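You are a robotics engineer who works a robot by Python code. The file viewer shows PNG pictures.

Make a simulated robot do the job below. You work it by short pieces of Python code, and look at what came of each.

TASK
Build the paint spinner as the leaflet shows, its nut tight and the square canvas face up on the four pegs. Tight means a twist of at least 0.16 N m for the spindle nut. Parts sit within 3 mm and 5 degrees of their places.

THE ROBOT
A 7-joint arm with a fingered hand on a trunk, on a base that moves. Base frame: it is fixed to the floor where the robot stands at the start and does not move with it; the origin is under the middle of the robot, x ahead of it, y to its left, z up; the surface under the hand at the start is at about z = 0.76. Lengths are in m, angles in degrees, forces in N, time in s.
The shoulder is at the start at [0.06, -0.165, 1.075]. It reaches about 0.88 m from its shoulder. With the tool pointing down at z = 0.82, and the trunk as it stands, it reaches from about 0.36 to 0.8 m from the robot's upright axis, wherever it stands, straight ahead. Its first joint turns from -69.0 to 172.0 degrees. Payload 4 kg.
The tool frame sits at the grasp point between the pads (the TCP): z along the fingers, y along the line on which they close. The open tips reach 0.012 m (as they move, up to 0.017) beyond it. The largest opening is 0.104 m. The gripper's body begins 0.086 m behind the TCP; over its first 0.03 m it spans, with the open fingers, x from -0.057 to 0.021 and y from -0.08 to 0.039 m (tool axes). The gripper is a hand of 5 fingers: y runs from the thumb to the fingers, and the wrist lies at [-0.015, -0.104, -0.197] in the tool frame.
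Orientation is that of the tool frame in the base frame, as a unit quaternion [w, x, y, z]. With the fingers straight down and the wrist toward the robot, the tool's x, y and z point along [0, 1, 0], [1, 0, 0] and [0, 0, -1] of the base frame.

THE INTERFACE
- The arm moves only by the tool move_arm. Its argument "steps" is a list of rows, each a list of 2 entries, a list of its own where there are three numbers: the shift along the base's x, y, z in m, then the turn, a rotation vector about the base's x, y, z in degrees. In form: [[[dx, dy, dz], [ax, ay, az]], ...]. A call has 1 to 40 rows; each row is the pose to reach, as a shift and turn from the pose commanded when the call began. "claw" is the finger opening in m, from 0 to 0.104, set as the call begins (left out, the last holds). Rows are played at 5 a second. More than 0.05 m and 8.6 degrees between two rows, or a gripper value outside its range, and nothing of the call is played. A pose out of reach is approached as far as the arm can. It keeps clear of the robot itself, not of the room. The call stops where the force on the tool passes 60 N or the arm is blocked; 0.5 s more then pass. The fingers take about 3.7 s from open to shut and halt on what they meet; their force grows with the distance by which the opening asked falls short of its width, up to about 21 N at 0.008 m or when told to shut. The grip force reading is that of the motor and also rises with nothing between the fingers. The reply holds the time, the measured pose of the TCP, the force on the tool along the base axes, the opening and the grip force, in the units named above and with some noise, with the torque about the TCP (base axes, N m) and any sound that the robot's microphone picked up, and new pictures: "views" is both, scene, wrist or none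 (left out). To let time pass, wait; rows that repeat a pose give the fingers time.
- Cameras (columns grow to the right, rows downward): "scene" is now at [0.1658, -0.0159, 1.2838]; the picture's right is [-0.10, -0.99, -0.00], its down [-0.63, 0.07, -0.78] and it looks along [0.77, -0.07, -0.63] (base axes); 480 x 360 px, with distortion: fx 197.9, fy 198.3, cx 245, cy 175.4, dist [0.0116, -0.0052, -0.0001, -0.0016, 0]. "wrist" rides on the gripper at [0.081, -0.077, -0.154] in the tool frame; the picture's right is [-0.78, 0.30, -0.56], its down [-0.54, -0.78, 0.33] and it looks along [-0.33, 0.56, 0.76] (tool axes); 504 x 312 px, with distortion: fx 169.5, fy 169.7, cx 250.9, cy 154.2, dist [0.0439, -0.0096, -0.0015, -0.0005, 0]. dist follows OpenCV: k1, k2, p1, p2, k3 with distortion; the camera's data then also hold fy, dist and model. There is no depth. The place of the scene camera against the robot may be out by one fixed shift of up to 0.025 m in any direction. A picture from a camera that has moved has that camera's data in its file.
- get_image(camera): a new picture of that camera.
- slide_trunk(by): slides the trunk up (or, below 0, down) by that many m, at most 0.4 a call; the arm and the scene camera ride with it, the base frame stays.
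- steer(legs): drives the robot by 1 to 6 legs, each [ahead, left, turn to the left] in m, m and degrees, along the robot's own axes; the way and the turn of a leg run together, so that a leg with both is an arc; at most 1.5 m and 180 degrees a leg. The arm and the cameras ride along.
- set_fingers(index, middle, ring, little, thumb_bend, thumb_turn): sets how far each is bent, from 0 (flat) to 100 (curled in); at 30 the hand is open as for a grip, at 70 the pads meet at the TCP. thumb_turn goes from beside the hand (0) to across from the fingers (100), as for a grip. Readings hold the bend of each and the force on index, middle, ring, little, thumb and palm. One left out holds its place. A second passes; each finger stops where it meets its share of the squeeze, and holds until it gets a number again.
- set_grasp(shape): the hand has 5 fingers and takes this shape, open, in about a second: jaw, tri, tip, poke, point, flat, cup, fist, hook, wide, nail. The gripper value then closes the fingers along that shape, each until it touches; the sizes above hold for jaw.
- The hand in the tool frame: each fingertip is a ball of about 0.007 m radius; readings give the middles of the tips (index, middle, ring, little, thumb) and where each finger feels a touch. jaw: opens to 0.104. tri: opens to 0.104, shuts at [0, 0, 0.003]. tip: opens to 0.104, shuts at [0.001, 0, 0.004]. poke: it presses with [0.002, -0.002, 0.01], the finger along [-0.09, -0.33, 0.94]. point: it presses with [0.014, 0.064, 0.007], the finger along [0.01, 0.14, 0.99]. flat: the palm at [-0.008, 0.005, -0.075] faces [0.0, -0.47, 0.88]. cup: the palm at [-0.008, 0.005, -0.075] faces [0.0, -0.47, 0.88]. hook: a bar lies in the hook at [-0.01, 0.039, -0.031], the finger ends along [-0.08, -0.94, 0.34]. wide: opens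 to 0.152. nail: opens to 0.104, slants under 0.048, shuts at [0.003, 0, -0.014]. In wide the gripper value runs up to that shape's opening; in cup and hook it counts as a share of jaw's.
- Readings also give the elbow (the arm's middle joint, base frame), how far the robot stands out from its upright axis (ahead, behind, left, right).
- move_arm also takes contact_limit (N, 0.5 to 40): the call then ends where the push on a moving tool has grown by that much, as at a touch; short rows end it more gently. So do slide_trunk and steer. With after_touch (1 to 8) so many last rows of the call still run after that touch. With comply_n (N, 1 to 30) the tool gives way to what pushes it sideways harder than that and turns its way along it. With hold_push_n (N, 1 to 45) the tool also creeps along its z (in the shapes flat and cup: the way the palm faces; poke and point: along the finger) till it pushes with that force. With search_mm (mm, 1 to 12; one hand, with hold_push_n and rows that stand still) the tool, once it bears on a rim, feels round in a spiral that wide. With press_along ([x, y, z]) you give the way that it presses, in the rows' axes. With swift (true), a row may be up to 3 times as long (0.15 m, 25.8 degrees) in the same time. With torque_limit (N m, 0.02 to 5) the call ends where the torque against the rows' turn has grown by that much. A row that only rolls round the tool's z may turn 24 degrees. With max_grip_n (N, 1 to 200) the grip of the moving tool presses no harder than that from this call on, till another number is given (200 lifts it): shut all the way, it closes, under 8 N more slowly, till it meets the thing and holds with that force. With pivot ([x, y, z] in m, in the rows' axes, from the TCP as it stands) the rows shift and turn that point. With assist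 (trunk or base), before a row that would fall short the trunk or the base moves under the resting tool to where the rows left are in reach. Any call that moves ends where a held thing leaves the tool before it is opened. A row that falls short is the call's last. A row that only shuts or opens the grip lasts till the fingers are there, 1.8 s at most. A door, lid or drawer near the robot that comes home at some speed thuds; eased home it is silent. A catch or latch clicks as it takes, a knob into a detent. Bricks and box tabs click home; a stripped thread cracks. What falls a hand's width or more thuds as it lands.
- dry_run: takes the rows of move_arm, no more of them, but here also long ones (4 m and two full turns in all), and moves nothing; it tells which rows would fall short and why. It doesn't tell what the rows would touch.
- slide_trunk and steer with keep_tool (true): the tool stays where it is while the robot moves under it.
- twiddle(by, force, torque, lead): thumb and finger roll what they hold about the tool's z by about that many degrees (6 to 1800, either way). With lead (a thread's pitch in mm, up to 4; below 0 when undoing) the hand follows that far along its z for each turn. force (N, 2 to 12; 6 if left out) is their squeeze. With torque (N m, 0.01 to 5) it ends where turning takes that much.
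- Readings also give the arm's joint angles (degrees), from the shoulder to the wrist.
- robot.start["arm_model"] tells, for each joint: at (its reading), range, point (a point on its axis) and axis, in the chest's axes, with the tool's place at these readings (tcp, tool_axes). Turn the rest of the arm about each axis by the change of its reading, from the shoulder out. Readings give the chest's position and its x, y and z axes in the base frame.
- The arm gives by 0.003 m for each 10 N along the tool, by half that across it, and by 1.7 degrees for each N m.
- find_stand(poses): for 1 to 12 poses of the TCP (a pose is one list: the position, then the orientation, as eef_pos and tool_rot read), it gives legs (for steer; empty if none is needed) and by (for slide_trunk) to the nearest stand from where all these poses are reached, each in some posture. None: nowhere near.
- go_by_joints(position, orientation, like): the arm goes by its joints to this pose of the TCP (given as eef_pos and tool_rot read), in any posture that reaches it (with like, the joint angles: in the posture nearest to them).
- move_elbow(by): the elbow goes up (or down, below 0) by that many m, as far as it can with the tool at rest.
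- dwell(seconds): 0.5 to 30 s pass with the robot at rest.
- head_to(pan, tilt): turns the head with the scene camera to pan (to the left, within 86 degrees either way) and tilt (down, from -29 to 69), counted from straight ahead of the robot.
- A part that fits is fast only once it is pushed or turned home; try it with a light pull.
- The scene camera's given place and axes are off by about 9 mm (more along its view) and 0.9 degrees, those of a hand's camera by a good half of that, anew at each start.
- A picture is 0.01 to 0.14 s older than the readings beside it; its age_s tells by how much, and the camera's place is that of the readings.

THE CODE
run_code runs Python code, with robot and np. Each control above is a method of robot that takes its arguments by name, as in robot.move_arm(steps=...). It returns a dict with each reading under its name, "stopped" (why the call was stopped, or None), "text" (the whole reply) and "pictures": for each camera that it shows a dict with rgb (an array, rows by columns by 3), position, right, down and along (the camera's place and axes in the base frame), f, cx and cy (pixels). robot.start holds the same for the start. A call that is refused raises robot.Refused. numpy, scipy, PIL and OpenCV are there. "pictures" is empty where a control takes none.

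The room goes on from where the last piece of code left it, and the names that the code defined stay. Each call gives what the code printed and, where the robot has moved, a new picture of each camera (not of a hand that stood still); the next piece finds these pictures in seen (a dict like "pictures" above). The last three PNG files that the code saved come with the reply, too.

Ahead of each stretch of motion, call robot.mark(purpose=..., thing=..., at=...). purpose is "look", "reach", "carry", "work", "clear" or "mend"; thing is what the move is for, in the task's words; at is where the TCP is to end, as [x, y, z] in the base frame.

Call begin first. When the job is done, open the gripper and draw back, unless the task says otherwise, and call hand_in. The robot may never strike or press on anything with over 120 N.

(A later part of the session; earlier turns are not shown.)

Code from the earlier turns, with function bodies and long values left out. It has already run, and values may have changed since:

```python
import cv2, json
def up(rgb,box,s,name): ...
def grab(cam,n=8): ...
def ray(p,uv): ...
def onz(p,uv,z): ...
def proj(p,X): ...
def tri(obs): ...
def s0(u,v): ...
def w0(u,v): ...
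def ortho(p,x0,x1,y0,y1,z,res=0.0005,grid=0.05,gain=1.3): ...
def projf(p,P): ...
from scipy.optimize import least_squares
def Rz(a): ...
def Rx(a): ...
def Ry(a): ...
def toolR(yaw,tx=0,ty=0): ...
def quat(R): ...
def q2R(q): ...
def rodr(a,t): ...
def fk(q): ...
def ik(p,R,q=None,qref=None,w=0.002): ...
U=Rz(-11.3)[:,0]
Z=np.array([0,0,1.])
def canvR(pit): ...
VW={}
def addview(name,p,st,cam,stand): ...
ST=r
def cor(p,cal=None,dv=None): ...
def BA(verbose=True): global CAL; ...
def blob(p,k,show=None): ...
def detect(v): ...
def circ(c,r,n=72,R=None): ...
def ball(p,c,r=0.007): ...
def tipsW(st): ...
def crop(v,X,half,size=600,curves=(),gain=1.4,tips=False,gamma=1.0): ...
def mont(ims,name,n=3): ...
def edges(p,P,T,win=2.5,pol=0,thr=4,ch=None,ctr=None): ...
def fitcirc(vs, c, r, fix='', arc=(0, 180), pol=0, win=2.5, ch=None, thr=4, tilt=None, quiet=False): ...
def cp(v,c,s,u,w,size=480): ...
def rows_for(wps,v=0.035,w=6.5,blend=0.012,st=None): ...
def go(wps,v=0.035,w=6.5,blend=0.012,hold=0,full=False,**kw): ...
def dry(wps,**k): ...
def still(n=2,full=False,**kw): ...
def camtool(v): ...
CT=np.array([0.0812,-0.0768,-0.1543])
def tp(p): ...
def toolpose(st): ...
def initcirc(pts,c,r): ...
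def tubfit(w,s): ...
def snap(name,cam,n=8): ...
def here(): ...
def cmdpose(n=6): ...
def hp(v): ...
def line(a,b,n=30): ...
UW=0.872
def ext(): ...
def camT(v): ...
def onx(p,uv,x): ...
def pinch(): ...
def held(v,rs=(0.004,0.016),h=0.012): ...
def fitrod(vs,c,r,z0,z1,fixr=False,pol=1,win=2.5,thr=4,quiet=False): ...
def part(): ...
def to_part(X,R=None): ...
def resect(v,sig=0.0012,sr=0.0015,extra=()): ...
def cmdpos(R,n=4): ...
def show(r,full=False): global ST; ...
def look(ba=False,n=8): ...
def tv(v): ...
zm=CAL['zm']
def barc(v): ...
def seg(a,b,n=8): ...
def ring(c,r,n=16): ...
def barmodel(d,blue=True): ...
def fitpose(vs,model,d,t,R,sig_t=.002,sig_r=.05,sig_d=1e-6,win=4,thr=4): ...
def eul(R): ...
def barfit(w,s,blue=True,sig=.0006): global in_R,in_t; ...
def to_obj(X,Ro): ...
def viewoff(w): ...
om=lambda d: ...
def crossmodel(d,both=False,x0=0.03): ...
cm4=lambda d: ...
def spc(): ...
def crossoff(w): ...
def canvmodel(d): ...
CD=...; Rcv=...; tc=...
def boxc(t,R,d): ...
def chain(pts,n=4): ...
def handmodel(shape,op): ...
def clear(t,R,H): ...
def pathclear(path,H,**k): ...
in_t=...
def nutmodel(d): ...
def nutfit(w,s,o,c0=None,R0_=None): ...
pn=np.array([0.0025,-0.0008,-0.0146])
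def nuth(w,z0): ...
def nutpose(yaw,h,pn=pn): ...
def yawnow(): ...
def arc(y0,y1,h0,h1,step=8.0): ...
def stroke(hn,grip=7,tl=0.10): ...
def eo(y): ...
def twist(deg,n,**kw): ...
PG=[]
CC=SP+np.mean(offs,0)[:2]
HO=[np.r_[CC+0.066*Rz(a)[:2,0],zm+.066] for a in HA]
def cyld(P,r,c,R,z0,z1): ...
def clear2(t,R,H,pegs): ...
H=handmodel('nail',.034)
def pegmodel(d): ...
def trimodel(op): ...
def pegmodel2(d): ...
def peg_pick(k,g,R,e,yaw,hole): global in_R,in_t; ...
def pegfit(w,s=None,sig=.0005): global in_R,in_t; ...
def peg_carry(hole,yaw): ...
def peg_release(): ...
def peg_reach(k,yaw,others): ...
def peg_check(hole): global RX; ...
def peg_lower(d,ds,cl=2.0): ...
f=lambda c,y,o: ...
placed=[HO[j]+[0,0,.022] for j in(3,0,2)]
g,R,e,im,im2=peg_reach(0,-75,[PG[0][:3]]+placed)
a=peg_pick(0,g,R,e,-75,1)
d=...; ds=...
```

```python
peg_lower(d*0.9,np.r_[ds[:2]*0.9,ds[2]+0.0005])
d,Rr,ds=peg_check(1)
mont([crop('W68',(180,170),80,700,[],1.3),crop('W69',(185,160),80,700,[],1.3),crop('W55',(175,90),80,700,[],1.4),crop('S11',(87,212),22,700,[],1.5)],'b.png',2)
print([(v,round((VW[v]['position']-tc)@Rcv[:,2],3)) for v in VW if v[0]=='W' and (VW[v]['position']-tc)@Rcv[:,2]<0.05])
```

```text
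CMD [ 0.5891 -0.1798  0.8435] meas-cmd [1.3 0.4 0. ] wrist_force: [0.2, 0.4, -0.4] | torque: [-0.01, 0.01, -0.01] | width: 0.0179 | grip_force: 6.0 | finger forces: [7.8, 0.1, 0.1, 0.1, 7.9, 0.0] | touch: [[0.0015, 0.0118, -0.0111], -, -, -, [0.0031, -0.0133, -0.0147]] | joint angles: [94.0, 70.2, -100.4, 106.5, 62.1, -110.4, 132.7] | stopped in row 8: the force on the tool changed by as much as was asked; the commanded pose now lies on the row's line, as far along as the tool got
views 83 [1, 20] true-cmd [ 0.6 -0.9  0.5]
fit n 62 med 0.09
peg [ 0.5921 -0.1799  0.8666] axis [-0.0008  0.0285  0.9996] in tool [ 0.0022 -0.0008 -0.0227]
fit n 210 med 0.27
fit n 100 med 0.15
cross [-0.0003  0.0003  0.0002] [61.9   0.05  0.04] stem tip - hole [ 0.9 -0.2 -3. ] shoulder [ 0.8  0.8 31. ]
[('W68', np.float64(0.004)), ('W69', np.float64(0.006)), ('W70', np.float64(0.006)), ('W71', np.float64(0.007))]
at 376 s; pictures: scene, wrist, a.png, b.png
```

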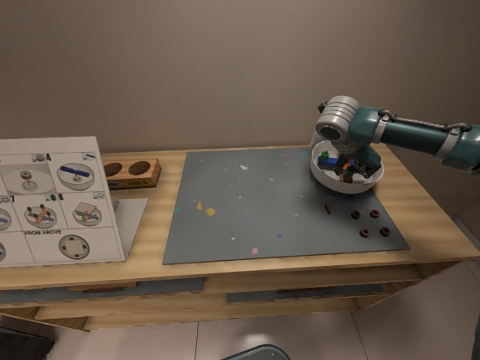

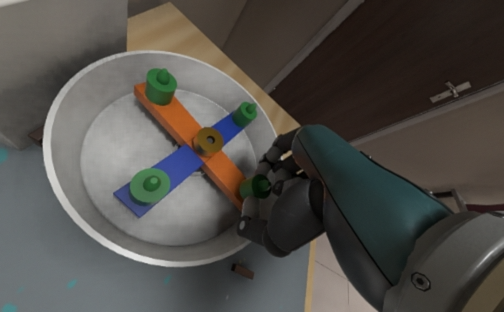

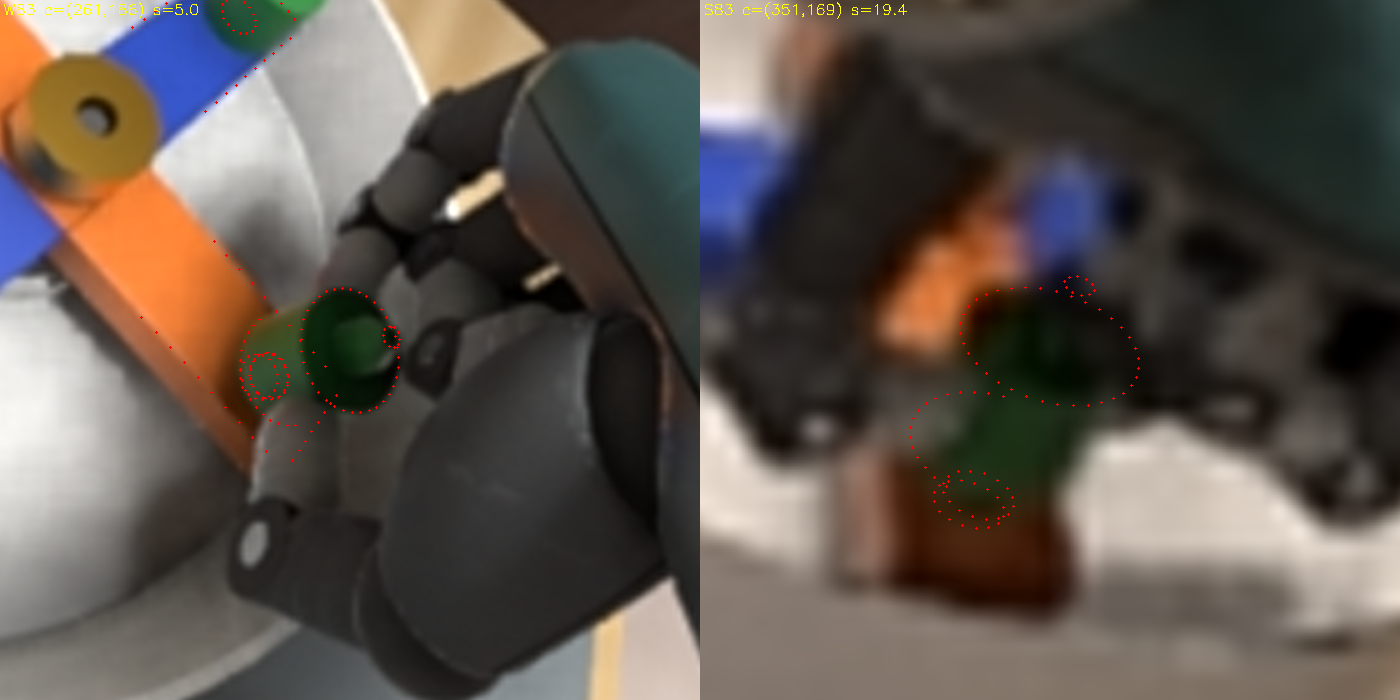

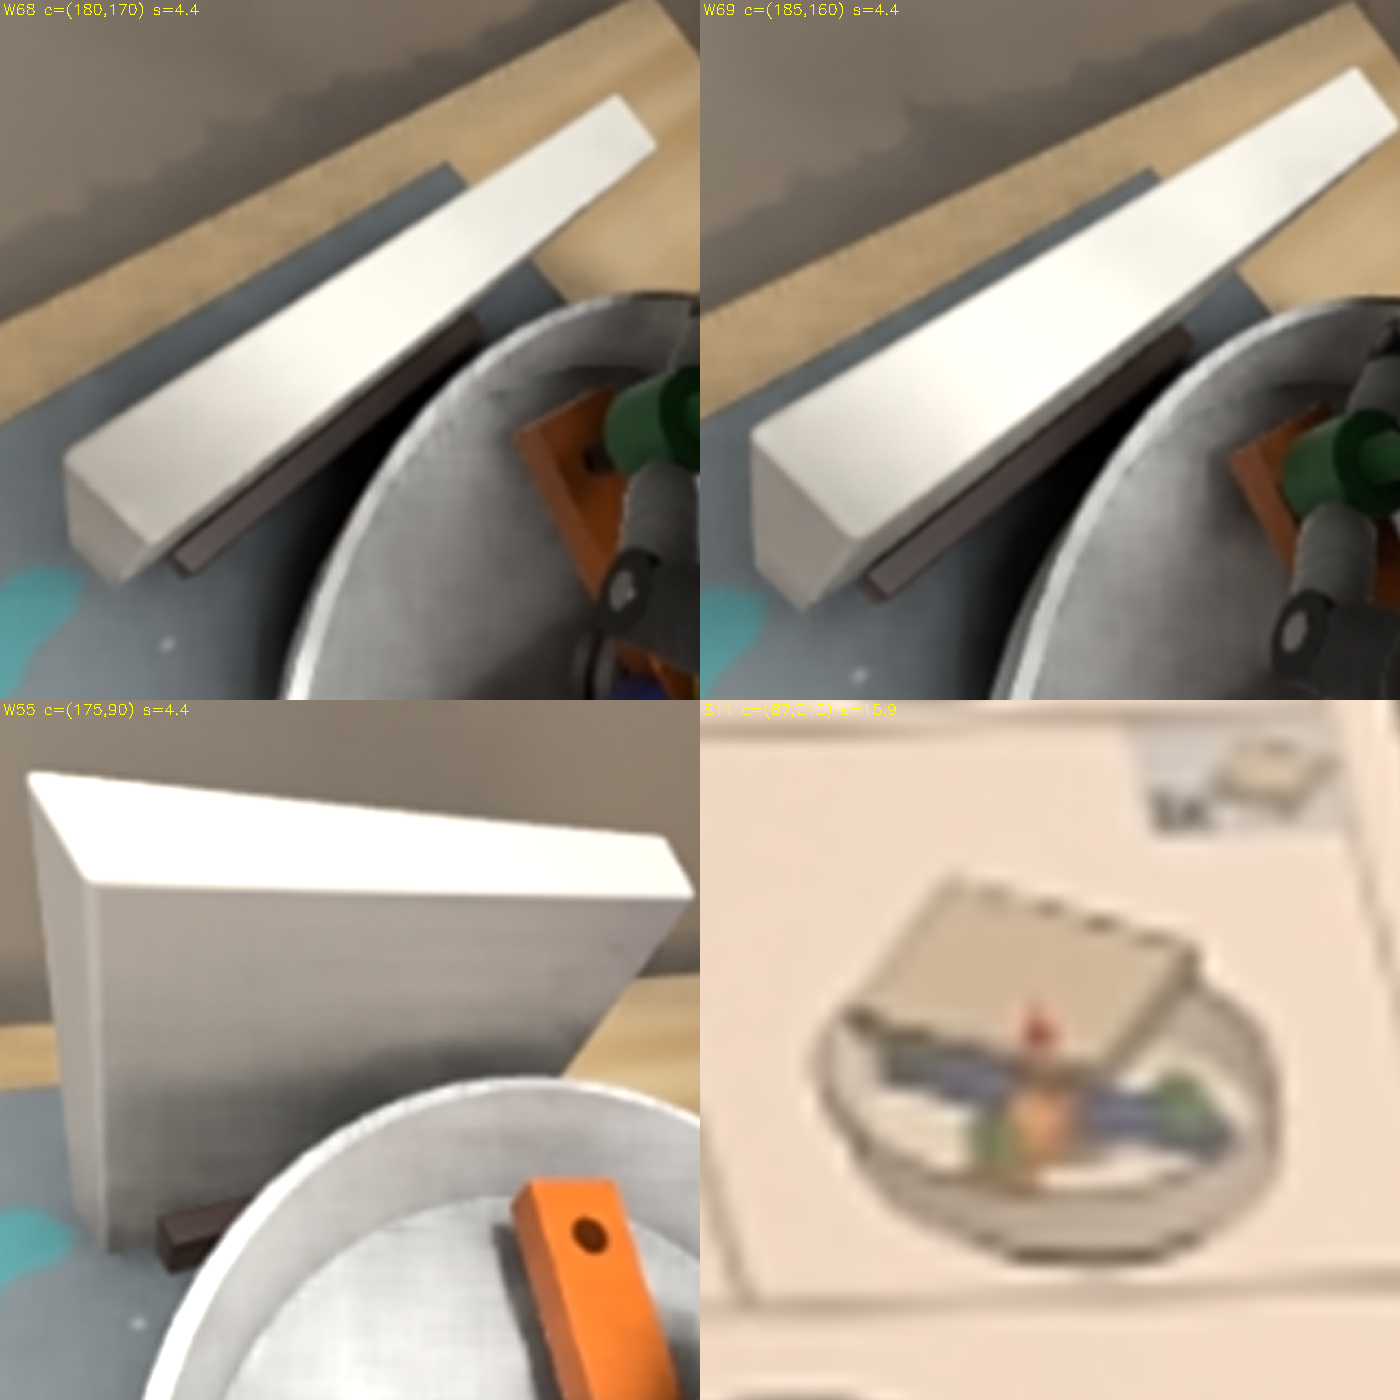

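```python
pv=(ST['tp'][1]@in_t-[0,0,0.031]).tolist()
show(robot.move_arm(steps=[[[-0.0006,0,-z],[1.4*min(1,(i+1)/2),0,0]] for i,z in enumerate((0.0003,0.0015,0.0035,0.0055,0.0075,0.0094))],pivot=pv,contact_limit=3))
d,Rr,ds=peg_check(1)
```

```text
CMD [ 0.5881 -0.1799  0.8339] meas-cmd [0.7 0.  0.2] wrist_force: [-0.4, 0.0, -0.3] | torque: [-0.01, 0.01, 0.0] | width: 0.0179 | grip_force: 6.6 | finger forces: [7.7, 0.0, 0.0, 0.0, 7.6, 0.1] | touch: [[0.0016, 0.0111, -0.0107], -, -, -, [0.0034, -0.0132, -0.0148]] | joint angles: [92.9, 70.7, -100.3, 106.0, 62.8, -108.7, 132.3]
views 84 [1, 21] true-cmd [ 0.4 -1.1  0.3]
fit n 66 med 0.09
peg [ 0.5908 -0.1808  0.8569] axis [0.0106 0.0058 0.9999] in tool [ 0.002  -0.0007 -0.0227]
fit n 186 med 0.23
fit n 102 med 0.14
cross [-0.0006  0.     -0.0002] [61.82 -0.22  0.2 ] stem tip - hole [ -0.5  -0.1 -12.5] shoulder [-0.2  0.1 21.5]
at 378 s; pictures: scene, wrist, a.png
```

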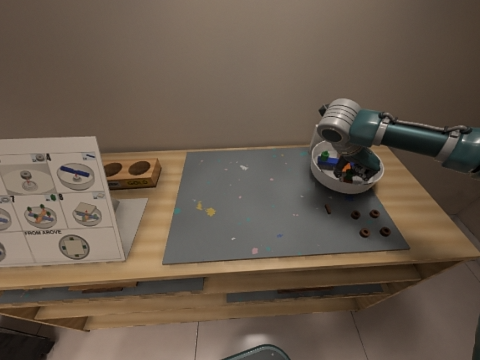

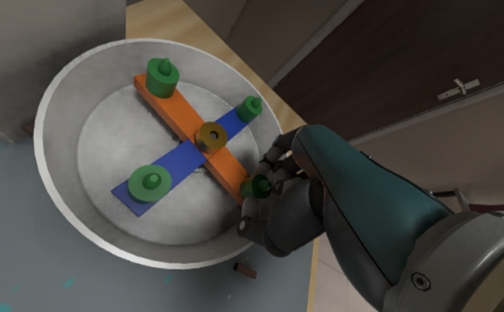

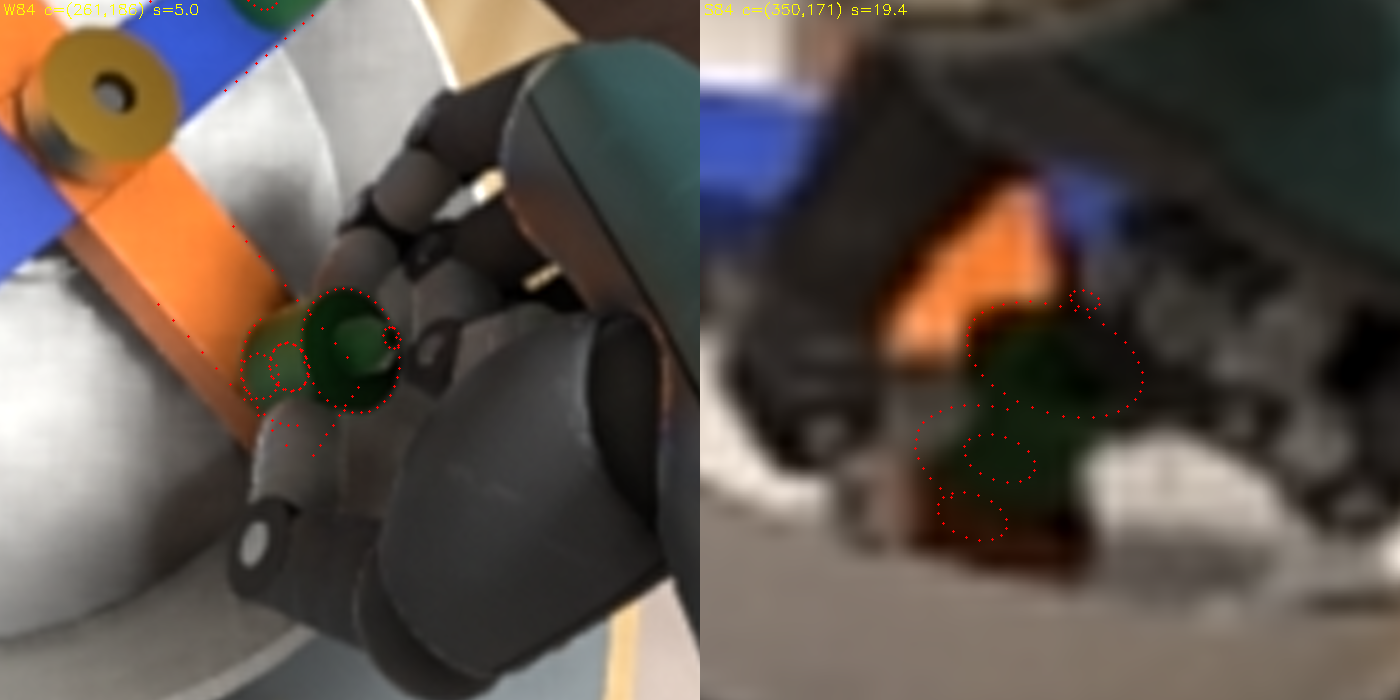

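```python
tc,Rcv,CD,P=fitpose(['W27','W28','W55','W68','W78','S76'],canvmodel,CD,tc,Rcv,sig_t=[.002,.002,.002],sig_r=[.0005,.0005,.02],sig_d=[.001,1e-5,.001],win=3);print(tc,CD,eul(Rcv))
NU=-Rcv[:,2];NV_=Rcv[:,1]
def canvR(pit):
    z=NU*np.cos(np.radians(pit))-Z*np.sin(np.radians(pit));y=-NV_
    return np.stack([np.cross(y,z),y,z],1)
peg_release()
t0=ST['tp'][0];pv_=np.r_[tc[:2],zm+0.165]+0.010*NU
print('cam behind face',(pv_+canvR(70)@CT-tc)@NU,'wall',UW-(pv_+canvR(70)@CT)@U)
path=[(np.r_[t0[:2],zm+.115],None),(pv_-0.06*NU,canvR(74)),(pv_,canvR(70))]
dry(path,v=0.025,blend=0.008)
robot.mark(purpose="reach", thing="canvas", at=(np.r_[tc[:2],zm+0.10]+0.008*NU).tolist())
go(path,v=0.025,blend=0.008)
show(robot.set_grasp(shape='wide'),True)
w,s=look()
mont([crop(w,tc+[0,0,.03],60,700,[],1.4),crop(w,tc+[0,0,.03],60,700,boxc(tc,Rcv,CD),1.4)],'a.png')
```

```text
fit n 182 med 0.16
[ 0.7649 -0.2293  0.8285] [0.0601 0.06   0.0161] [ 140.13  -90.   -152.32]
CMD [ 0.5883 -0.1799  0.834 ] meas-cmd [0.5 0.2 0.5] wrist_force: [0.1, -0.5, 0.3] | mean force: [0.1, -0.13, -0.04] | torque: [0.0, -0.01, 0.0] | width: 0.0332 | grip_force: 0.0 | finger forces: [0.0, 0.0, 0.1, 0.0, 0.1, 0.0] | joint angles: [93.0, 70.7, -100.3, 106.0, 62.8, -108.7, 132.3]
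cam behind face 0.03354355982428468 wall 0.04232788700889056
every row is in reach
fingertips at the last pose, as now bent (base frame): [[0.767, -0.254, 0.947], [0.752, -0.223, 0.977], [0.734, -0.215, 0.98], [0.721, -0.211, 0.982], [0.777, -0.206, 0.949]]
CMD [ 0.7746 -0.2313  0.9346] meas-cmd [-0.7 -0.1  0.7] wrist_force: [-0.4, -0.2, -0.1] | torque: [0.0, 0.0, 0.01] | width: 0.0332 | grip_force: 0.0 | finger forces: [0.1, 0.1, 0.0, 0.0, 0.0, 0.0] | joint angles: [98.3, 54.2, -95.7, 72.6, 52.8, -95.7, 124.3]
CMD [ 0.775  -0.2314  0.9345] meas-cmd [-0.8  0.1  0.7] wrist_force: [0.4, -0.7, 0.0] | torque: [-0.05, 0.01, 0.0] | width: 0.1479 | grip_force: 0.1 | shape: wide | bend: [17.0, 20.0, 18.0, 15.0, 0.0, 100.0] | finger forces: [0.1, 0.0, 0.0, 0.1, 0.0, 0.0] | fingertips: [[0.0057, 0.0795, -0.0134], [-0.0111, 0.0769, -0.0114], [-0.0303, 0.0771, -0.0125], [-0.0469, 0.0681, -0.0279], [-0.0014, -0.0814, -0.0132]] | joint angles: [98.2, 54.2, -95.7, 72.5, 52.7, -95.6, 124.3] | stands out: [0.669, 0.24, 0.24, 0.56]
views 85 [0, 20] true-cmd [-0.8  0.1  0.7]
at 383 s; pictures: scene, wrist, a.png
```

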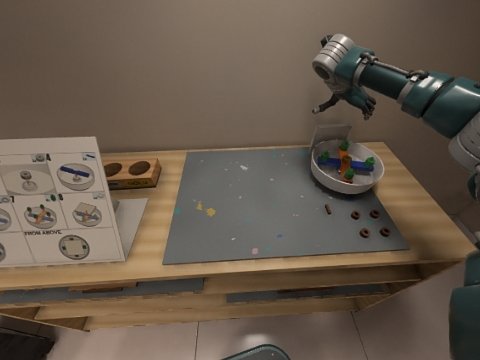

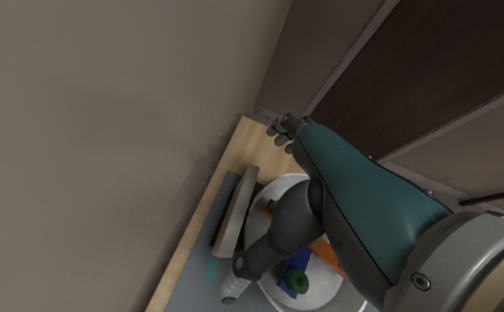

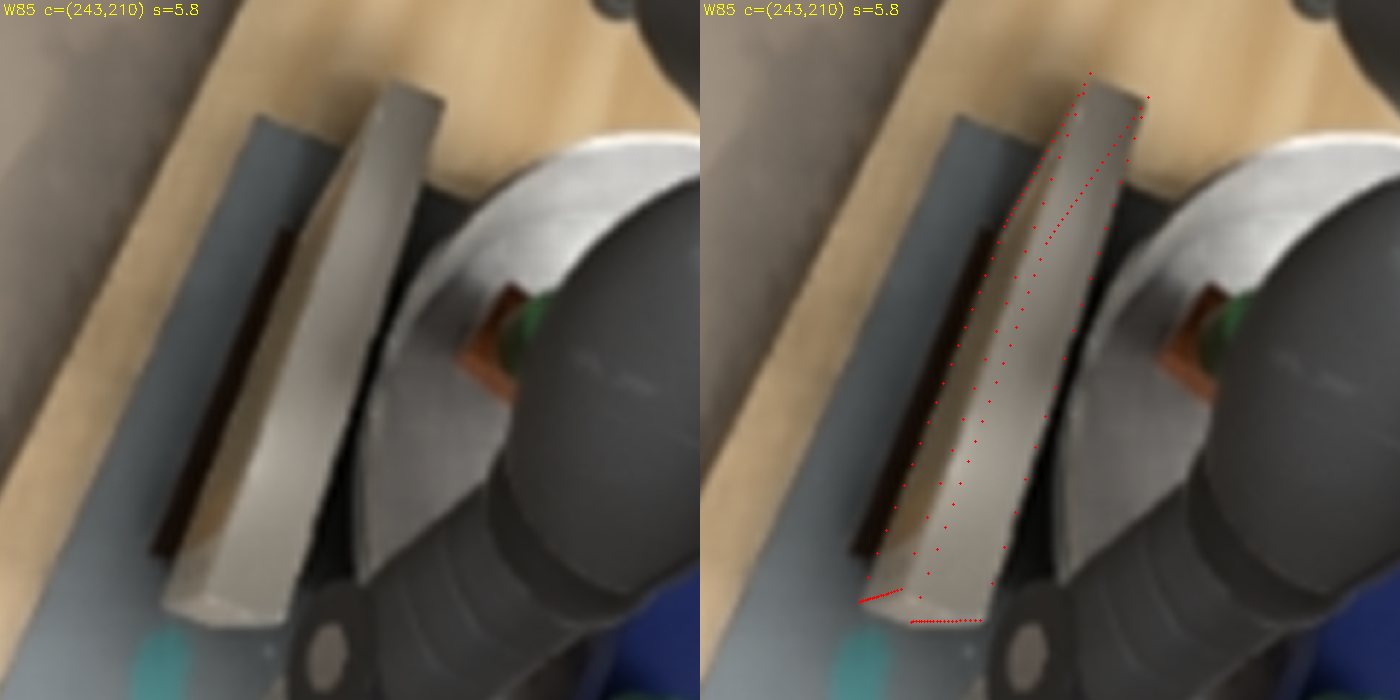

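```python
def widemodel(F):
    F=np.array(F);mcp=[(.008,.028,-.078),(-.011,.03,-.078),(-.03,.028,-.08),(-.047,.02,-.085)]
    S=[chain([np.r_[F[i],.007],np.r_[(F[i]+mcp[i])/2+[0,.007,-.004],.009],np.r_[mcp[i],.011]],5) for i in range(4)]
    S+=[chain([np.r_[F[4],.0095],np.r_[F[4]+[0,-.002,-.024],.011],(0,-.055,-.063,.015),(-.002,-.032,-.09,.021)]),
        chain([(-.046,.02,-.087,.012),(-.045,-.005,-.098,.013),(-.044,-.02,-.11,.014),(-.035,-.06,-.14,.018)],6),chain([(-.015,-.06,-.14,.037),(-.015,-.104,-.197,.05)])]
    return np.vstack(S)
F=np.array(ST['fingertips']);F[:4,1]-=0.008;F[4,1]+=0.008;HW=widemodel(F)
pegs=[np.r_[CC+0.066*Rz(62+90*k)[:2,0],zm+.088] for k in range(4)]
gpn=np.array([-0.002,0,-0.0125])
for h in(0.085,0.09,0.095,0.10,0.105):
    print(h,[(p,np.round(clear2(np.r_[tc[:2],zm+h]+0.008*NU-canvR(p)@gpn,canvR(p),HW,pegs)[[0,2,3]]*1e3).astype(int).tolist()) for p in(25,30,35,40,45)])
for p in(30,35,40):
    g=np.r_[tc[:2],zm+.1]+0.008*NU-canvR(p)@gpn
    print(p,robot.dry_run(steps=rows_for([(g+[0,0,.04],canvR(p)),(g,canvR(p))]))['text'])
```

```text
0.085 [(25, [-5, 3, -10]), (30, [-6, 6, -8]), (35, [-6, 10, -5]), (40, [-6, 16, -5]), (45, [-5, 23, -3])]
0.09 [(25, [-4, 4, -9]), (30, [-7, 8, -6]), (35, [-5, 13, -5]), (40, [-3, 20, -3]), (45, [-1, 27, 1])]
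0.095 [(25, [-4, 6, -7]), (30, [-7, 11, -6]), (35, [-4, 17, -4]), (40, [-1, 24, 0]), (45, [1, 31, 3])]
0.1 [(25, [-5, 9, -7]), (30, [-6, 14, -5]), (35, [-3, 21, -1]), (40, [-1, 28, 3]), (45, [2, 35, 5])]
0.105 [(25, [-6, 12, -6]), (30, [-5, 18, -2]), (35, [-2, 25, 2]), (40, [1, 32, 5]), (45, [5, 40, 8])]
30 every row is in reach
fingertips at the last pose, as now bent (base frame): [[0.759, -0.31, 0.877], [0.753, -0.305, 0.861], [0.742, -0.303, 0.845], [0.723, -0.29, 0.838], [0.79, -0.151, 0.87]]
35 every row is in reach
fingertips at the last pose, as now bent (base frame): [[0.76, -0.31, 0.876], [0.752, -0.305, 0.861], [0.74, -0.303, 0.847], [0.721, -0.289, 0.841], [0.79, -0.151, 0.87]]
40 every row is in reach
fingertips at the last pose, as now bent (base frame): [[0.76, -0.31, 0.876], [0.752, -0.305, 0.862], [0.738, -0.302, 0.848], [0.718, -0.289, 0.845], [0.79, -0.151, 0.87]]
at 383 s; pictures: scene, wrist
```

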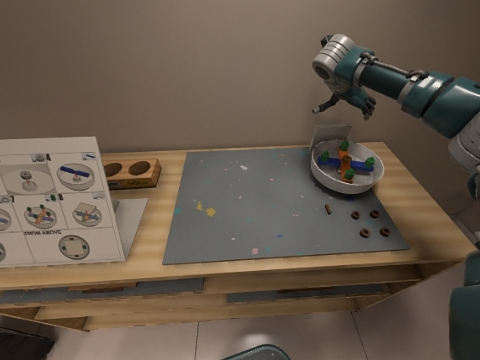

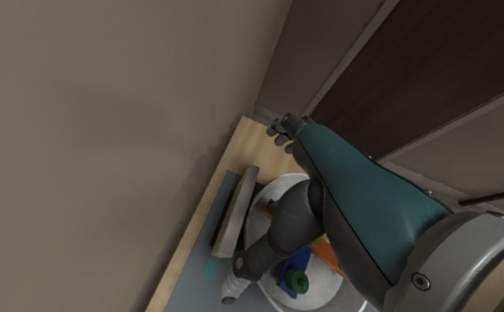

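```python
PIT=50;Rg=canvR(PIT);gc=np.r_[tc[:2],zm+0.104]+0.008*NU
g=gc-Rg@gpn;print(np.round(clear2(g,Rg,HW,pegs)*1e3))
for yw in(62,-28):
    for ro in(-50,-60):
        Rf=toolR(yw,0,ro);f_=np.r_[CC,zm+.096]+0.044*Rz(yw+90)[:,0]-Rf@gpn
        print(yw,ro,robot.dry_run(steps=rows_for([(g+[0,0,.1],Rg),(f_+[0,0,.12],toolR((yw-102)/2,0,-5)),(f_+[0,0,.06],Rf),(f_,Rf)],v=.05,w=12))['text'].split('\n')[0][:220])
go([(g+[0,0,0.028],Rg)],v=0.012,w=5,claw=0.136,full=True)
w,s=look()
t,R,_,P=fitpose([w],canvmodel,CD,tc,Rcv,sig_t=[.002,.002,.0007],sig_r=.002,win=3)
e=tv(w)[0]-ST['tp'][0]-(t-tc);print('true-cmd',e)
mont([crop(w,gc,110,700,[P],1.4,tips=True),crop(s,gc,35,700,[P],1.6,tips=True)],'a.png')
```

```text
[ 8. -2. 46. 12.]
62 -50 every row is in reach
62 -60 every row is in reach
-28 -50 every row is in reach
-28 -60 every row is in reach
CMD [ 0.7818 -0.2329  0.8929] meas-cmd [ 0.4  0.  -0.9] wrist_force: [0.1, 0.3, 0.2] | torque: [-0.04, 0.02, -0.02] | width: 0.1367 | grip_force: 0.1 | shape: wide | bend: [22.0, 21.0, 19.0, 9.0, 0.0, 100.0] | finger forces: [0.0, 0.0, 0.0, 0.0, 0.0, 0.0] | fingertips: [[0.0062, 0.0723, -0.0061], [-0.0105, 0.0756, -0.0074], [-0.0271, 0.0754, -0.0105], [-0.0435, 0.0714, -0.0304], [-0.0003, -0.0737, -0.0071]] | joint angles: [89.9, 61.5, -96.3, 86.7, 37.1, -83.8, 147.7] | joints allow a turn about the tool's z of: [60.0, -360.0] | stands out: [0.676, 0.24, 0.24, 0.558]
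views 86 [0, 21] true-cmd [ 0.4  0.  -0.9]
fit n 35 med 0.17
true-cmd [ 0.0005  0.0009 -0.0005]
at 385 s; pictures: scene, wrist, a.png
```

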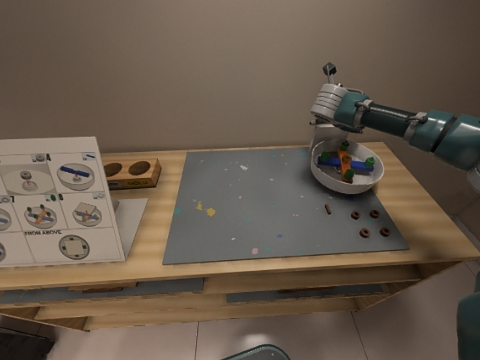

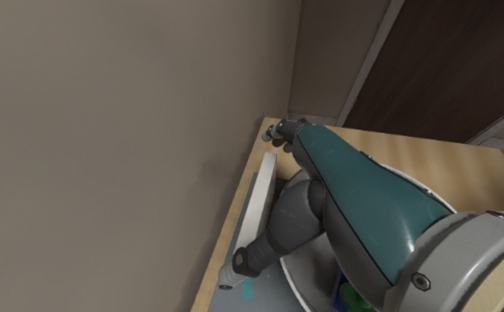

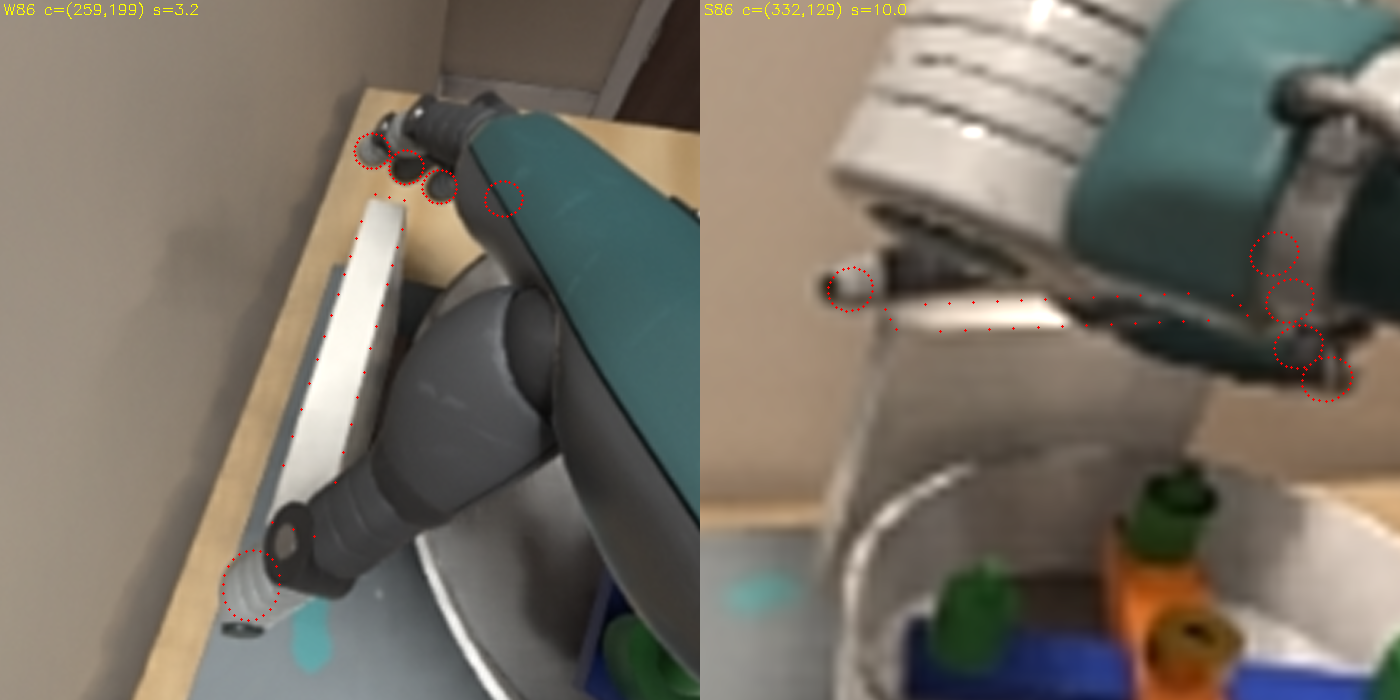

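```python
import inspect
w,s=look()
print(ST['text'])
cv_=boxc(tc,Rcv,CD)
ims=[crop(w,(252,156),160,700,cv_,tips=True),crop(s,tc+[0,0,.03],50,700,cv_,tips=True)]
mont(ims,'a.png',2)
print(gc,g,Rg)
```

```text
views 87 [0, 20] true-cmd [ 0.4  0.  -0.9]
time_s: 384.7
eef_pos: [0.7822, -0.2335, 0.8927]
tool_rot: [0.039, 0.934, -0.102, 0.341]
wrist_force: [0.1, 0.3, 0.2]
torque: [-0.04, 0.02, -0.02]
width: 0.1367
grip_force: 0.1
shape: wide
bend: [22.0, 21.0, 19.0, 9.0, 0.0, 100.0]
finger forces: [0.0, 0.0, 0.0, 0.0, 0.0, 0.0]
fingertips: [[0.0062, 0.0723, -0.0061], [-0.0105, 0.0756, -0.0074], [-0.0271, 0.0754, -0.0105], [-0.0435, 0.0714, -0.0304], [-0.0003, -0.0737, -0.0071]]
joint angles: [89.9, 61.5, -96.3, 86.7, 37.1, -83.8, 147.7]
elbow: [0.3704, -0.2148, 1.0715]
joints allow a turn about the tool's z of: [60.0, -360.0]
trunk travel left (down, up): [-0.568, 0.342]
robot x, y, heading: [0.1338, 0.2404, 0.1]
stands out: [0.676, 0.24, 0.24, 0.558]
chest position: [0.1327, 0.2372, 1.0735]
chest axes: [[1.0, -0.0012, -0.0026], [0.0012, 1.0, 0.0036], [0.0026, -0.0036, 1.0]]
head pan, tilt: [-15.0, 44.9]
[ 0.7727 -0.2309  0.8734] [ 0.782  -0.233   0.8651] [[ 0.7488 -0.2111  0.6283]
 [-0.1617 -0.9775 -0.1357]
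 [ 0.6428  0.     -0.766 ]]
at 385 s; pictures: a.png
```

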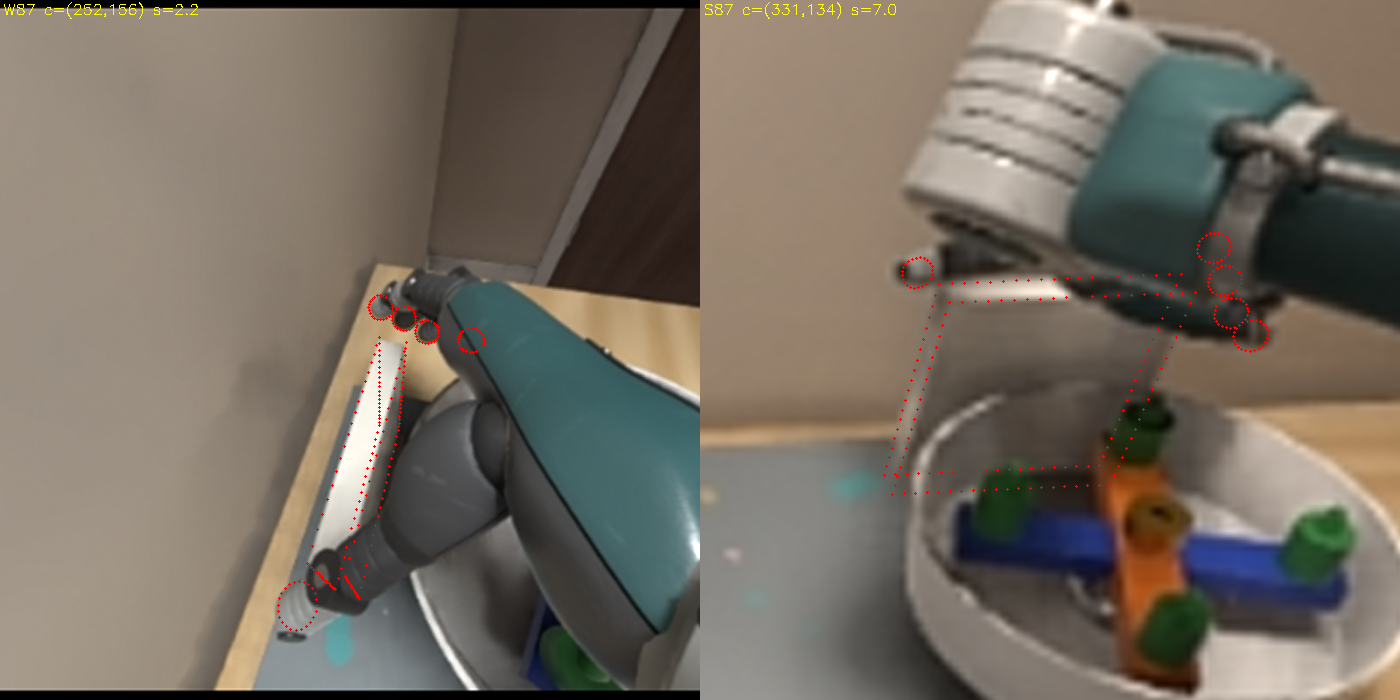

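```python
F136=np.array(ST['fingertips']);F104=np.array([[0.006,0.059,0.003],[-0.011,0.059,0.004],[-0.028,0.06,0],[-0.043,0.057,-0.019],[0,-0.06,0.002]])
F120=(F136+F104)/2+[0,0,.001]
t_,R_,d_,P_=fitpose([w,s],canvmodel,CD,tc,Rcv,sig_t=.002,sig_r=.01);print(t_-tc,eul(R_@Rcv.T))
gpn=np.array([-.002,0,-.001])
for h in (.104,.100,.096,.092,.088):
    gc_=np.r_[tc[:2],zm+h]+.008*NU;g_=gc_-Rg@gpn
    print(h,g_,[np.round(clear2(g_,Rg,widemodel(F),pegs)*1e3,1) for F in (F136,F120,F104)],np.round(clear(g_,Rg,widemodel(F120))[2],3))
    print('   tips in canvas frame',np.round(((g_+F120@Rg.T-tc)@Rcv)*1e3,1).tolist())
```

```text
fit n 62 med 0.21
[-0.     -0.     -0.0002] [ 0.04 -0.    0.74]
0.104 [ 0.7748 -0.2314  0.8739] [array([17.1,  1.2, 50.1, 24.4]), array([12.6, -4.8, 49.6, 18.6]), array([ 9. , -9.5, 49.3, 13.5])] 0.057
   tips in canvas frame [[49.8, -65.7, -14.5], [39.1, -67.3, -1.5], [31.0, -67.7, 13.7], [35.8, -64.2, 38.2], [46.5, 66.8, -9.1]]
0.1 [ 0.7748 -0.2314  0.8699] [array([14. , -0.5, 46.6, 21.4]), array([ 9.9, -5.5, 46.2, 16.6]), array([ 6.7, -9.5, 45.9, 11.3])] 0.057
   tips in canvas frame [[45.8, -65.7, -14.5], [35.1, -67.3, -1.5], [27.0, -67.7, 13.7], [31.8, -64.2, 38.2], [42.5, 66.8, -9.1]]
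0.096 [ 0.7748 -0.2314  0.8659] [array([10.7, -2.8, 42.9, 18.4]), array([ 7.1, -8. , 42.9, 14.5]), array([ 4.2, -9.5, 42.6,  8.8])] 0.057
   tips in canvas frame [[41.8, -65.7, -14.5], [31.1, -67.3, -1.5], [23.0, -67.7, 13.7], [27.8, -64.2, 38.2], [38.5, 66.8, -9.1]]
0.092 [ 0.7748 -0.2314  0.8619] [array([ 7.3, -3. , 39.4, 15.8]), array([ 4.1, -8. , 39.4, 12.1]), array([ 0.7, -9.5, 39.4,  7.1])] 0.057
   tips in canvas frame [[37.8, -65.7, -14.5], [27.1, -67.3, -1.5], [19.0, -67.7, 13.7], [23.8, -64.2, 38.2], [34.5, 66.8, -9.1]]
0.088 [ 0.7748 -0.2314  0.8579] [array([ 4.2, -3. , 35.9, 13.5]), array([ 0.9, -8. , 35.9,  9.8]), array([-2.1, -9.5, 35.9,  4.9])] 0.057
   tips in canvas frame [[33.8, -65.7, -14.5], [23.1, -67.3, -1.5], [15.0, -67.7, 13.7], [19.8, -64.2, 38.2], [30.5, 66.8, -9.1]]
at 385 s; pictures: none, as the robot has not moved
```

```python
t0,R0_=tv(w)
th=t0+R0_@F136[4]
ims=[crop(w,th,50,700,[],tips=True,gain=1.8),crop(s,th+[0,-.02,.01],25,700,[],tips=True,gain=1.8),crop(w,t0+R0_@F136[1],30,700,[],tips=True,gain=1.8),crop(s,t0+R0_@F136[1],25,700,[],tips=True,gain=1.8)]
mont(ims,'a.png',2)
print((cor(w)['position']-t0)@R0_,(cor(s)['position']-t0)@R0_)
```

```text
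[ 0.0819 -0.072  -0.1521] [-0.2013 -0.3281 -0.6545]
at 385 s; pictures: a.png
```

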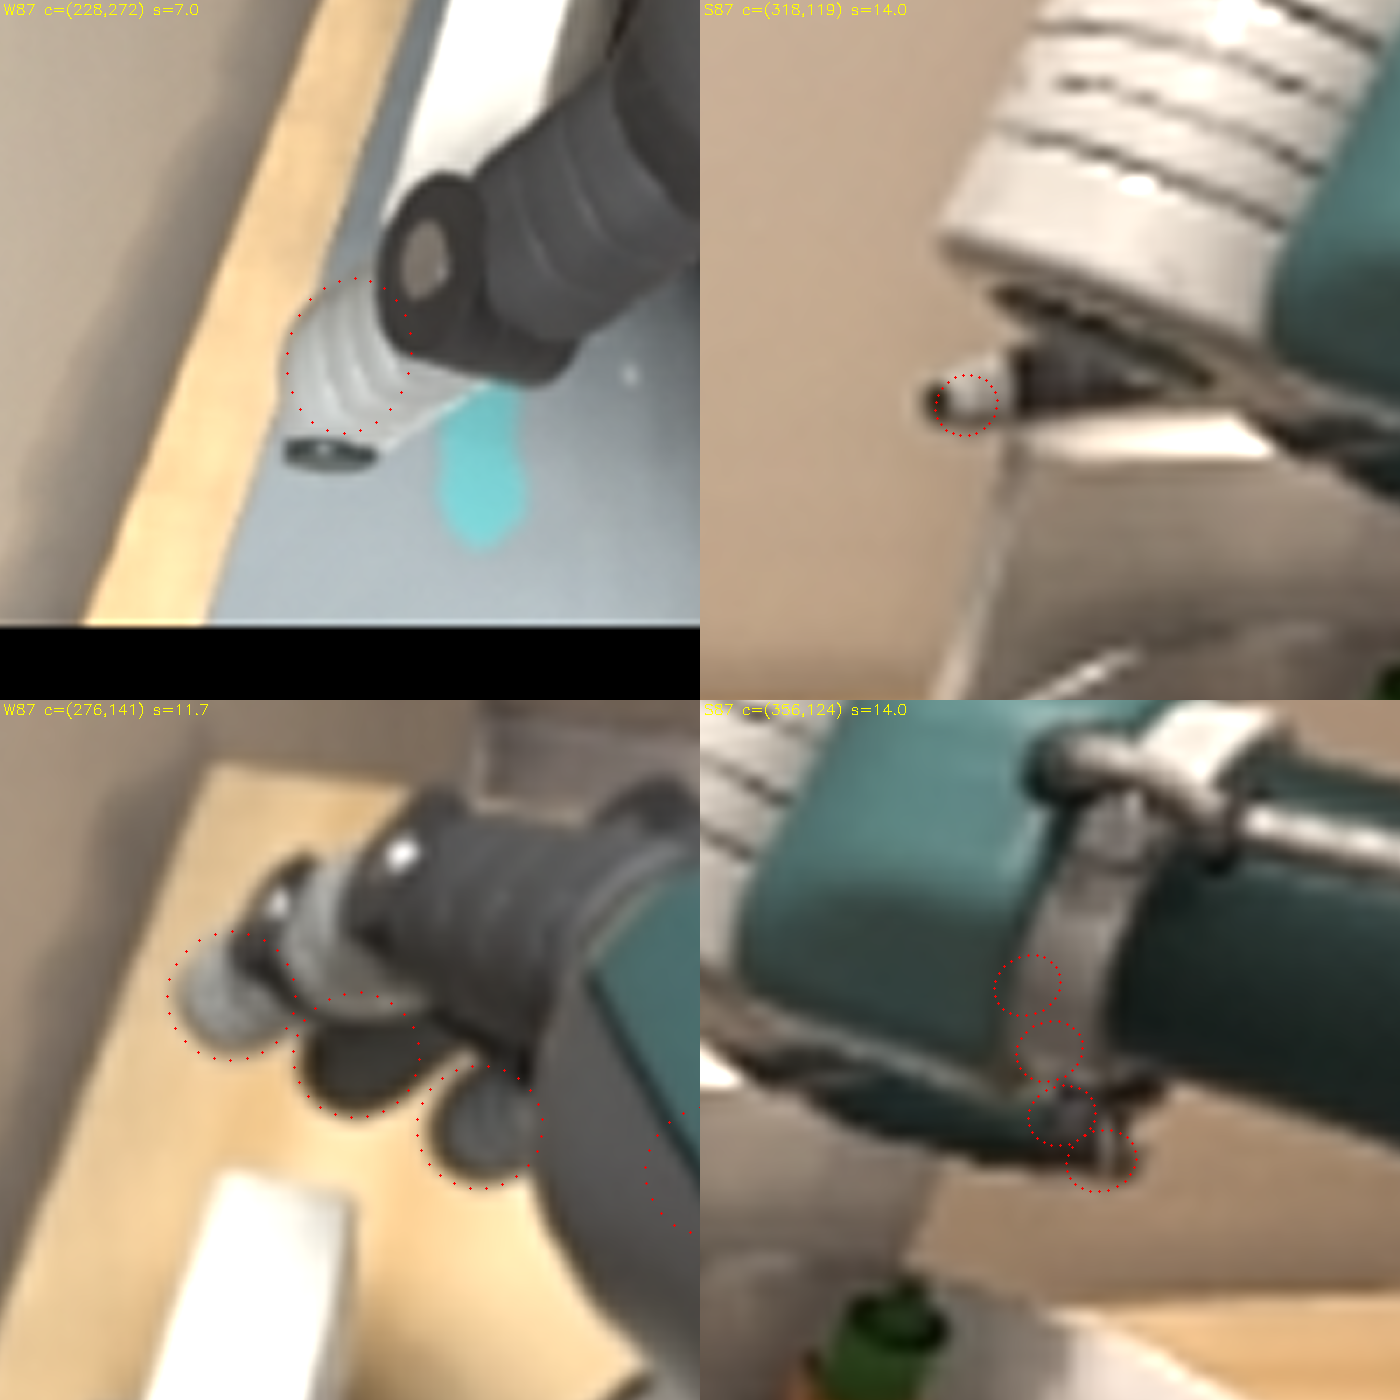

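```python
def ray(p,uv):
    K=np.array([[p['f'],0,p['cx']],[0,p.get('fy',p['f']),p['cy']],[0,0,1]])
    x=cv2.undistortPoints(np.array([[uv]],float),K,np.array(p['dist'],float))[0,0]
    d=x[0]*np.array(p['right'])+x[1]*np.array(p['down'])+np.array(p['along']);return np.array(p['position']),d/np.linalg.norm(d)
def on_x(uv,x):
    f=lambda y:(projf(cor(w),t0+R0_@np.r_[x,y])[0]-uv)
    return np.r_[x,least_squares(f,[-.06,-.02]).x]
c2=lambda a,b:np.array([228+(a-350)/7,272+(b-350)/7])
for x in (.007,.009,.011): print('cap',on_x(c2(425,262),x))
print('cap rim inner',on_x(c2(440,175),.009),'outer',on_x(c2(415,358),.009),'far outer',on_x(c2(540,385),-.009))
print('nail',on_x(c2(328,453),0),'prox',on_x(c2(600,200),0),on_x(c2(540,115),0),on_x(c2(650,295),0))
```

```text
cap [ 0.007  -0.0643 -0.0292]
cap [ 0.009  -0.0645 -0.0325]
cap [ 0.011  -0.0647 -0.0358]
cap rim inner [ 0.009  -0.0568 -0.0305] outer [ 0.009  -0.072  -0.0356] far outer [-0.009  -0.0703 -0.0312]
nail [ 0.     -0.0823 -0.0097] prox [ 0.     -0.055  -0.0459] [ 0.     -0.0477 -0.0323] [ 0.     -0.0617 -0.0557]
at 385 s; pictures: none, as the robot has not moved
```

```python
c3=lambda a,b:np.array([276+(a-350)/11.67,141+(b-1050)/11.67])
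for x in (.012,.014): print('DIP',on_x(c3(280,905),x),'PIP',on_x(c3(402,853),x+.002))
for k in list(VW)[-14:]:
    if k[0]=='W': print(k,VW[k]['st'].get('shape'),VW[k]['st']['width'],VW[k]['st']['bend'],VW[k]['st']['fingertips'])
seen_=set()
for k in VW:
    st=VW[k]['st']
    if k[0]=='W' and st['width']>.07 and round(st['width'],2) not in seen_:
        seen_.add(round(st['width'],2));print(k,st.get('shape'),st['width'],st['bend'],st['fingertips'])
```

```text
DIP [ 0.012   0.072  -0.0211] PIP [ 0.014   0.0623 -0.0439]
DIP [ 0.014   0.0679 -0.0248] PIP [ 0.016   0.0584 -0.0471]
W81 nail 0.0178 [72.0, 98.0, 99.0, 100.0, 50.0, 100.0] [[0.0033, 0.0157, -0.0133], [-0.008, -0.0025, -0.0542], [-0.0253, -0.0077, -0.0603], [-0.0362, -0.0071, -0.0668], [0.0012, -0.0173, -0.0142]]
W82 nail 0.0175 [72.0, 100.0, 100.0, 100.0, 50.0, 100.0] [[0.0033, 0.0157, -0.0133], [-0.0081, -0.0021, -0.0579], [-0.0248, -0.0049, -0.0647], [-0.0368, -0.0061, -0.0711], [0.0025, -0.0182, -0.0151]]
W83 nail 0.0179 [72.0, 100.0, 100.0, 100.0, 50.0, 100.0] [[0.0033, 0.0157, -0.0133], [-0.0081, -0.0021, -0.0579], [-0.0247, -0.005, -0.0656], [-0.0368, -0.0061, -0.0711], [0.0025, -0.0182, -0.0151]]
W84 nail 0.0179 [72.0, 100.0, 100.0, 100.0, 50.0, 100.0] [[0.0033, 0.0157, -0.0133], [-0.0081, -0.0021, -0.0579], [-0.0247, -0.005, -0.0656], [-0.0368, -0.0061, -0.0711], [0.0025, -0.0182, -0.0151]]
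W85 wide 0.1479 [17.0, 20.0, 18.0, 15.0, 0.0, 100.0] [[0.0057, 0.0795, -0.0134], [-0.0111, 0.0769, -0.0114], [-0.0303, 0.0771, -0.0125], [-0.0469, 0.0681, -0.0279], [-0.0014, -0.0814, -0.0132]]
W86 wide 0.1367 [22.0, 21.0, 19.0, 9.0, 0.0, 100.0] [[0.0062, 0.0723, -0.0061], [-0.0105, 0.0756, -0.0074], [-0.0271, 0.0754, -0.0105], [-0.0435, 0.0714, -0.0304], [-0.0003, -0.0737, -0.0071]]
W87 wide 0.1367 [22.0, 21.0, 19.0, 9.0, 0.0, 100.0] [[0.0062, 0.0723, -0.0061], [-0.0105, 0.0756, -0.0074], [-0.0271, 0.0754, -0.0105], [-0.0435, 0.0714, -0.0304], [-0.0003, -0.0737, -0.0071]]
W1 jaw 0.1038 [30.0, 30.0, 30.0, 30.0, 30.0, 97.0] [[0.0066, 0.0585, 0.0029], [-0.0105, 0.0582, 0.0035], [-0.0279, 0.0594, -0.0001], [-0.043, 0.0571, -0.0198], [0.0001, -0.0584, 0.0015]]
W38 nail 0.0941 [32.0, 91.0, 95.0, 96.0, 34.0, 98.0] [[0.0007, 0.0549, 0.0039], [-0.0093, -0.0038, -0.0428], [-0.0257, -0.0071, -0.0553], [-0.0369, -0.0077, -0.0621], [0.0004, -0.0584, 0.0022]]
W85 wide 0.1479 [17.0, 20.0, 18.0, 15.0, 0.0, 100.0] [[0.0057, 0.0795, -0.0134], [-0.0111, 0.0769, -0.0114], [-0.0303, 0.0771, -0.0125], [-0.0469, 0.0681, -0.0279], [-0.0014, -0.0814, -0.0132]]
W86 wide 0.1367 [22.0, 21.0, 19.0, 9.0, 0.0, 100.0] [[0.0062, 0.0723, -0.0061], [-0.0105, 0.0756, -0.0074], [-0.0271, 0.0754, -0.0105], [-0.0435, 0.0714, -0.0304], [-0.0003, -0.0737, -0.0071]]
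at 385 s; pictures: none, as the robot has not moved
```

```python
gc=np.r_[tc[:2],zm+.102]+.0078*NU+.002*NV_;g=gc-Rg@gpn-np.array([.0004,.0005,-.0007])
robot.mark(purpose='reach',thing='square canvas',at=g.tolist())
r=go([(g,Rg)],v=.005,contact_limit=1.5,full=True)
w,s=look()
ims=[crop(w,(252,206),110,700,cv_,tips=True),crop(s,tc+[0,0,.03],50,700,cv_,tips=True)]
mont(ims,'a.png',2)
t0,R0_=tv(w);print(np.round(((t0+np.array(ST['fingertips'])@R0_.T-tc)@Rcv)*1e3,1).tolist())
```

```text
CMD [ 0.7745 -0.2298  0.8731] meas-cmd [ 0.8 -0.5 -0.5] wrist_force: [-0.1, -0.1, -0.4] | torque: [0.04, -0.01, 0.03] | width: 0.1353 | grip_force: 0.1 | shape: wide | bend: [21.0, 21.0, 19.0, 9.0, 0.0, 100.0] | finger forces: [0.0, 0.0, 0.0, 0.0, 0.0, 0.0] | fingertips: [[0.0057, 0.0755, -0.0074], [-0.0114, 0.0761, -0.0062], [-0.0271, 0.0754, -0.0105], [-0.0435, 0.0714, -0.0304], [-0.001, -0.0747, -0.0074]] | joint angles: [89.5, 62.3, -98.8, 88.4, 37.0, -82.3, 150.5] | joints allow a turn about the tool's z of: [50.0, -360.0] | stands out: [0.667, 0.24, 0.24, 0.555]
views 88 [0, 21] true-cmd [ 0.8 -0.5 -0.5]
[[53.2, -74.3, -10.4], [41.2, -74.9, 1.9], [34.4, -74.3, 16.7], [39.0, -70.4, 42.1], [49.5, 75.9, -4.5]]
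at 387 s; pictures: scene, wrist, a.png
```

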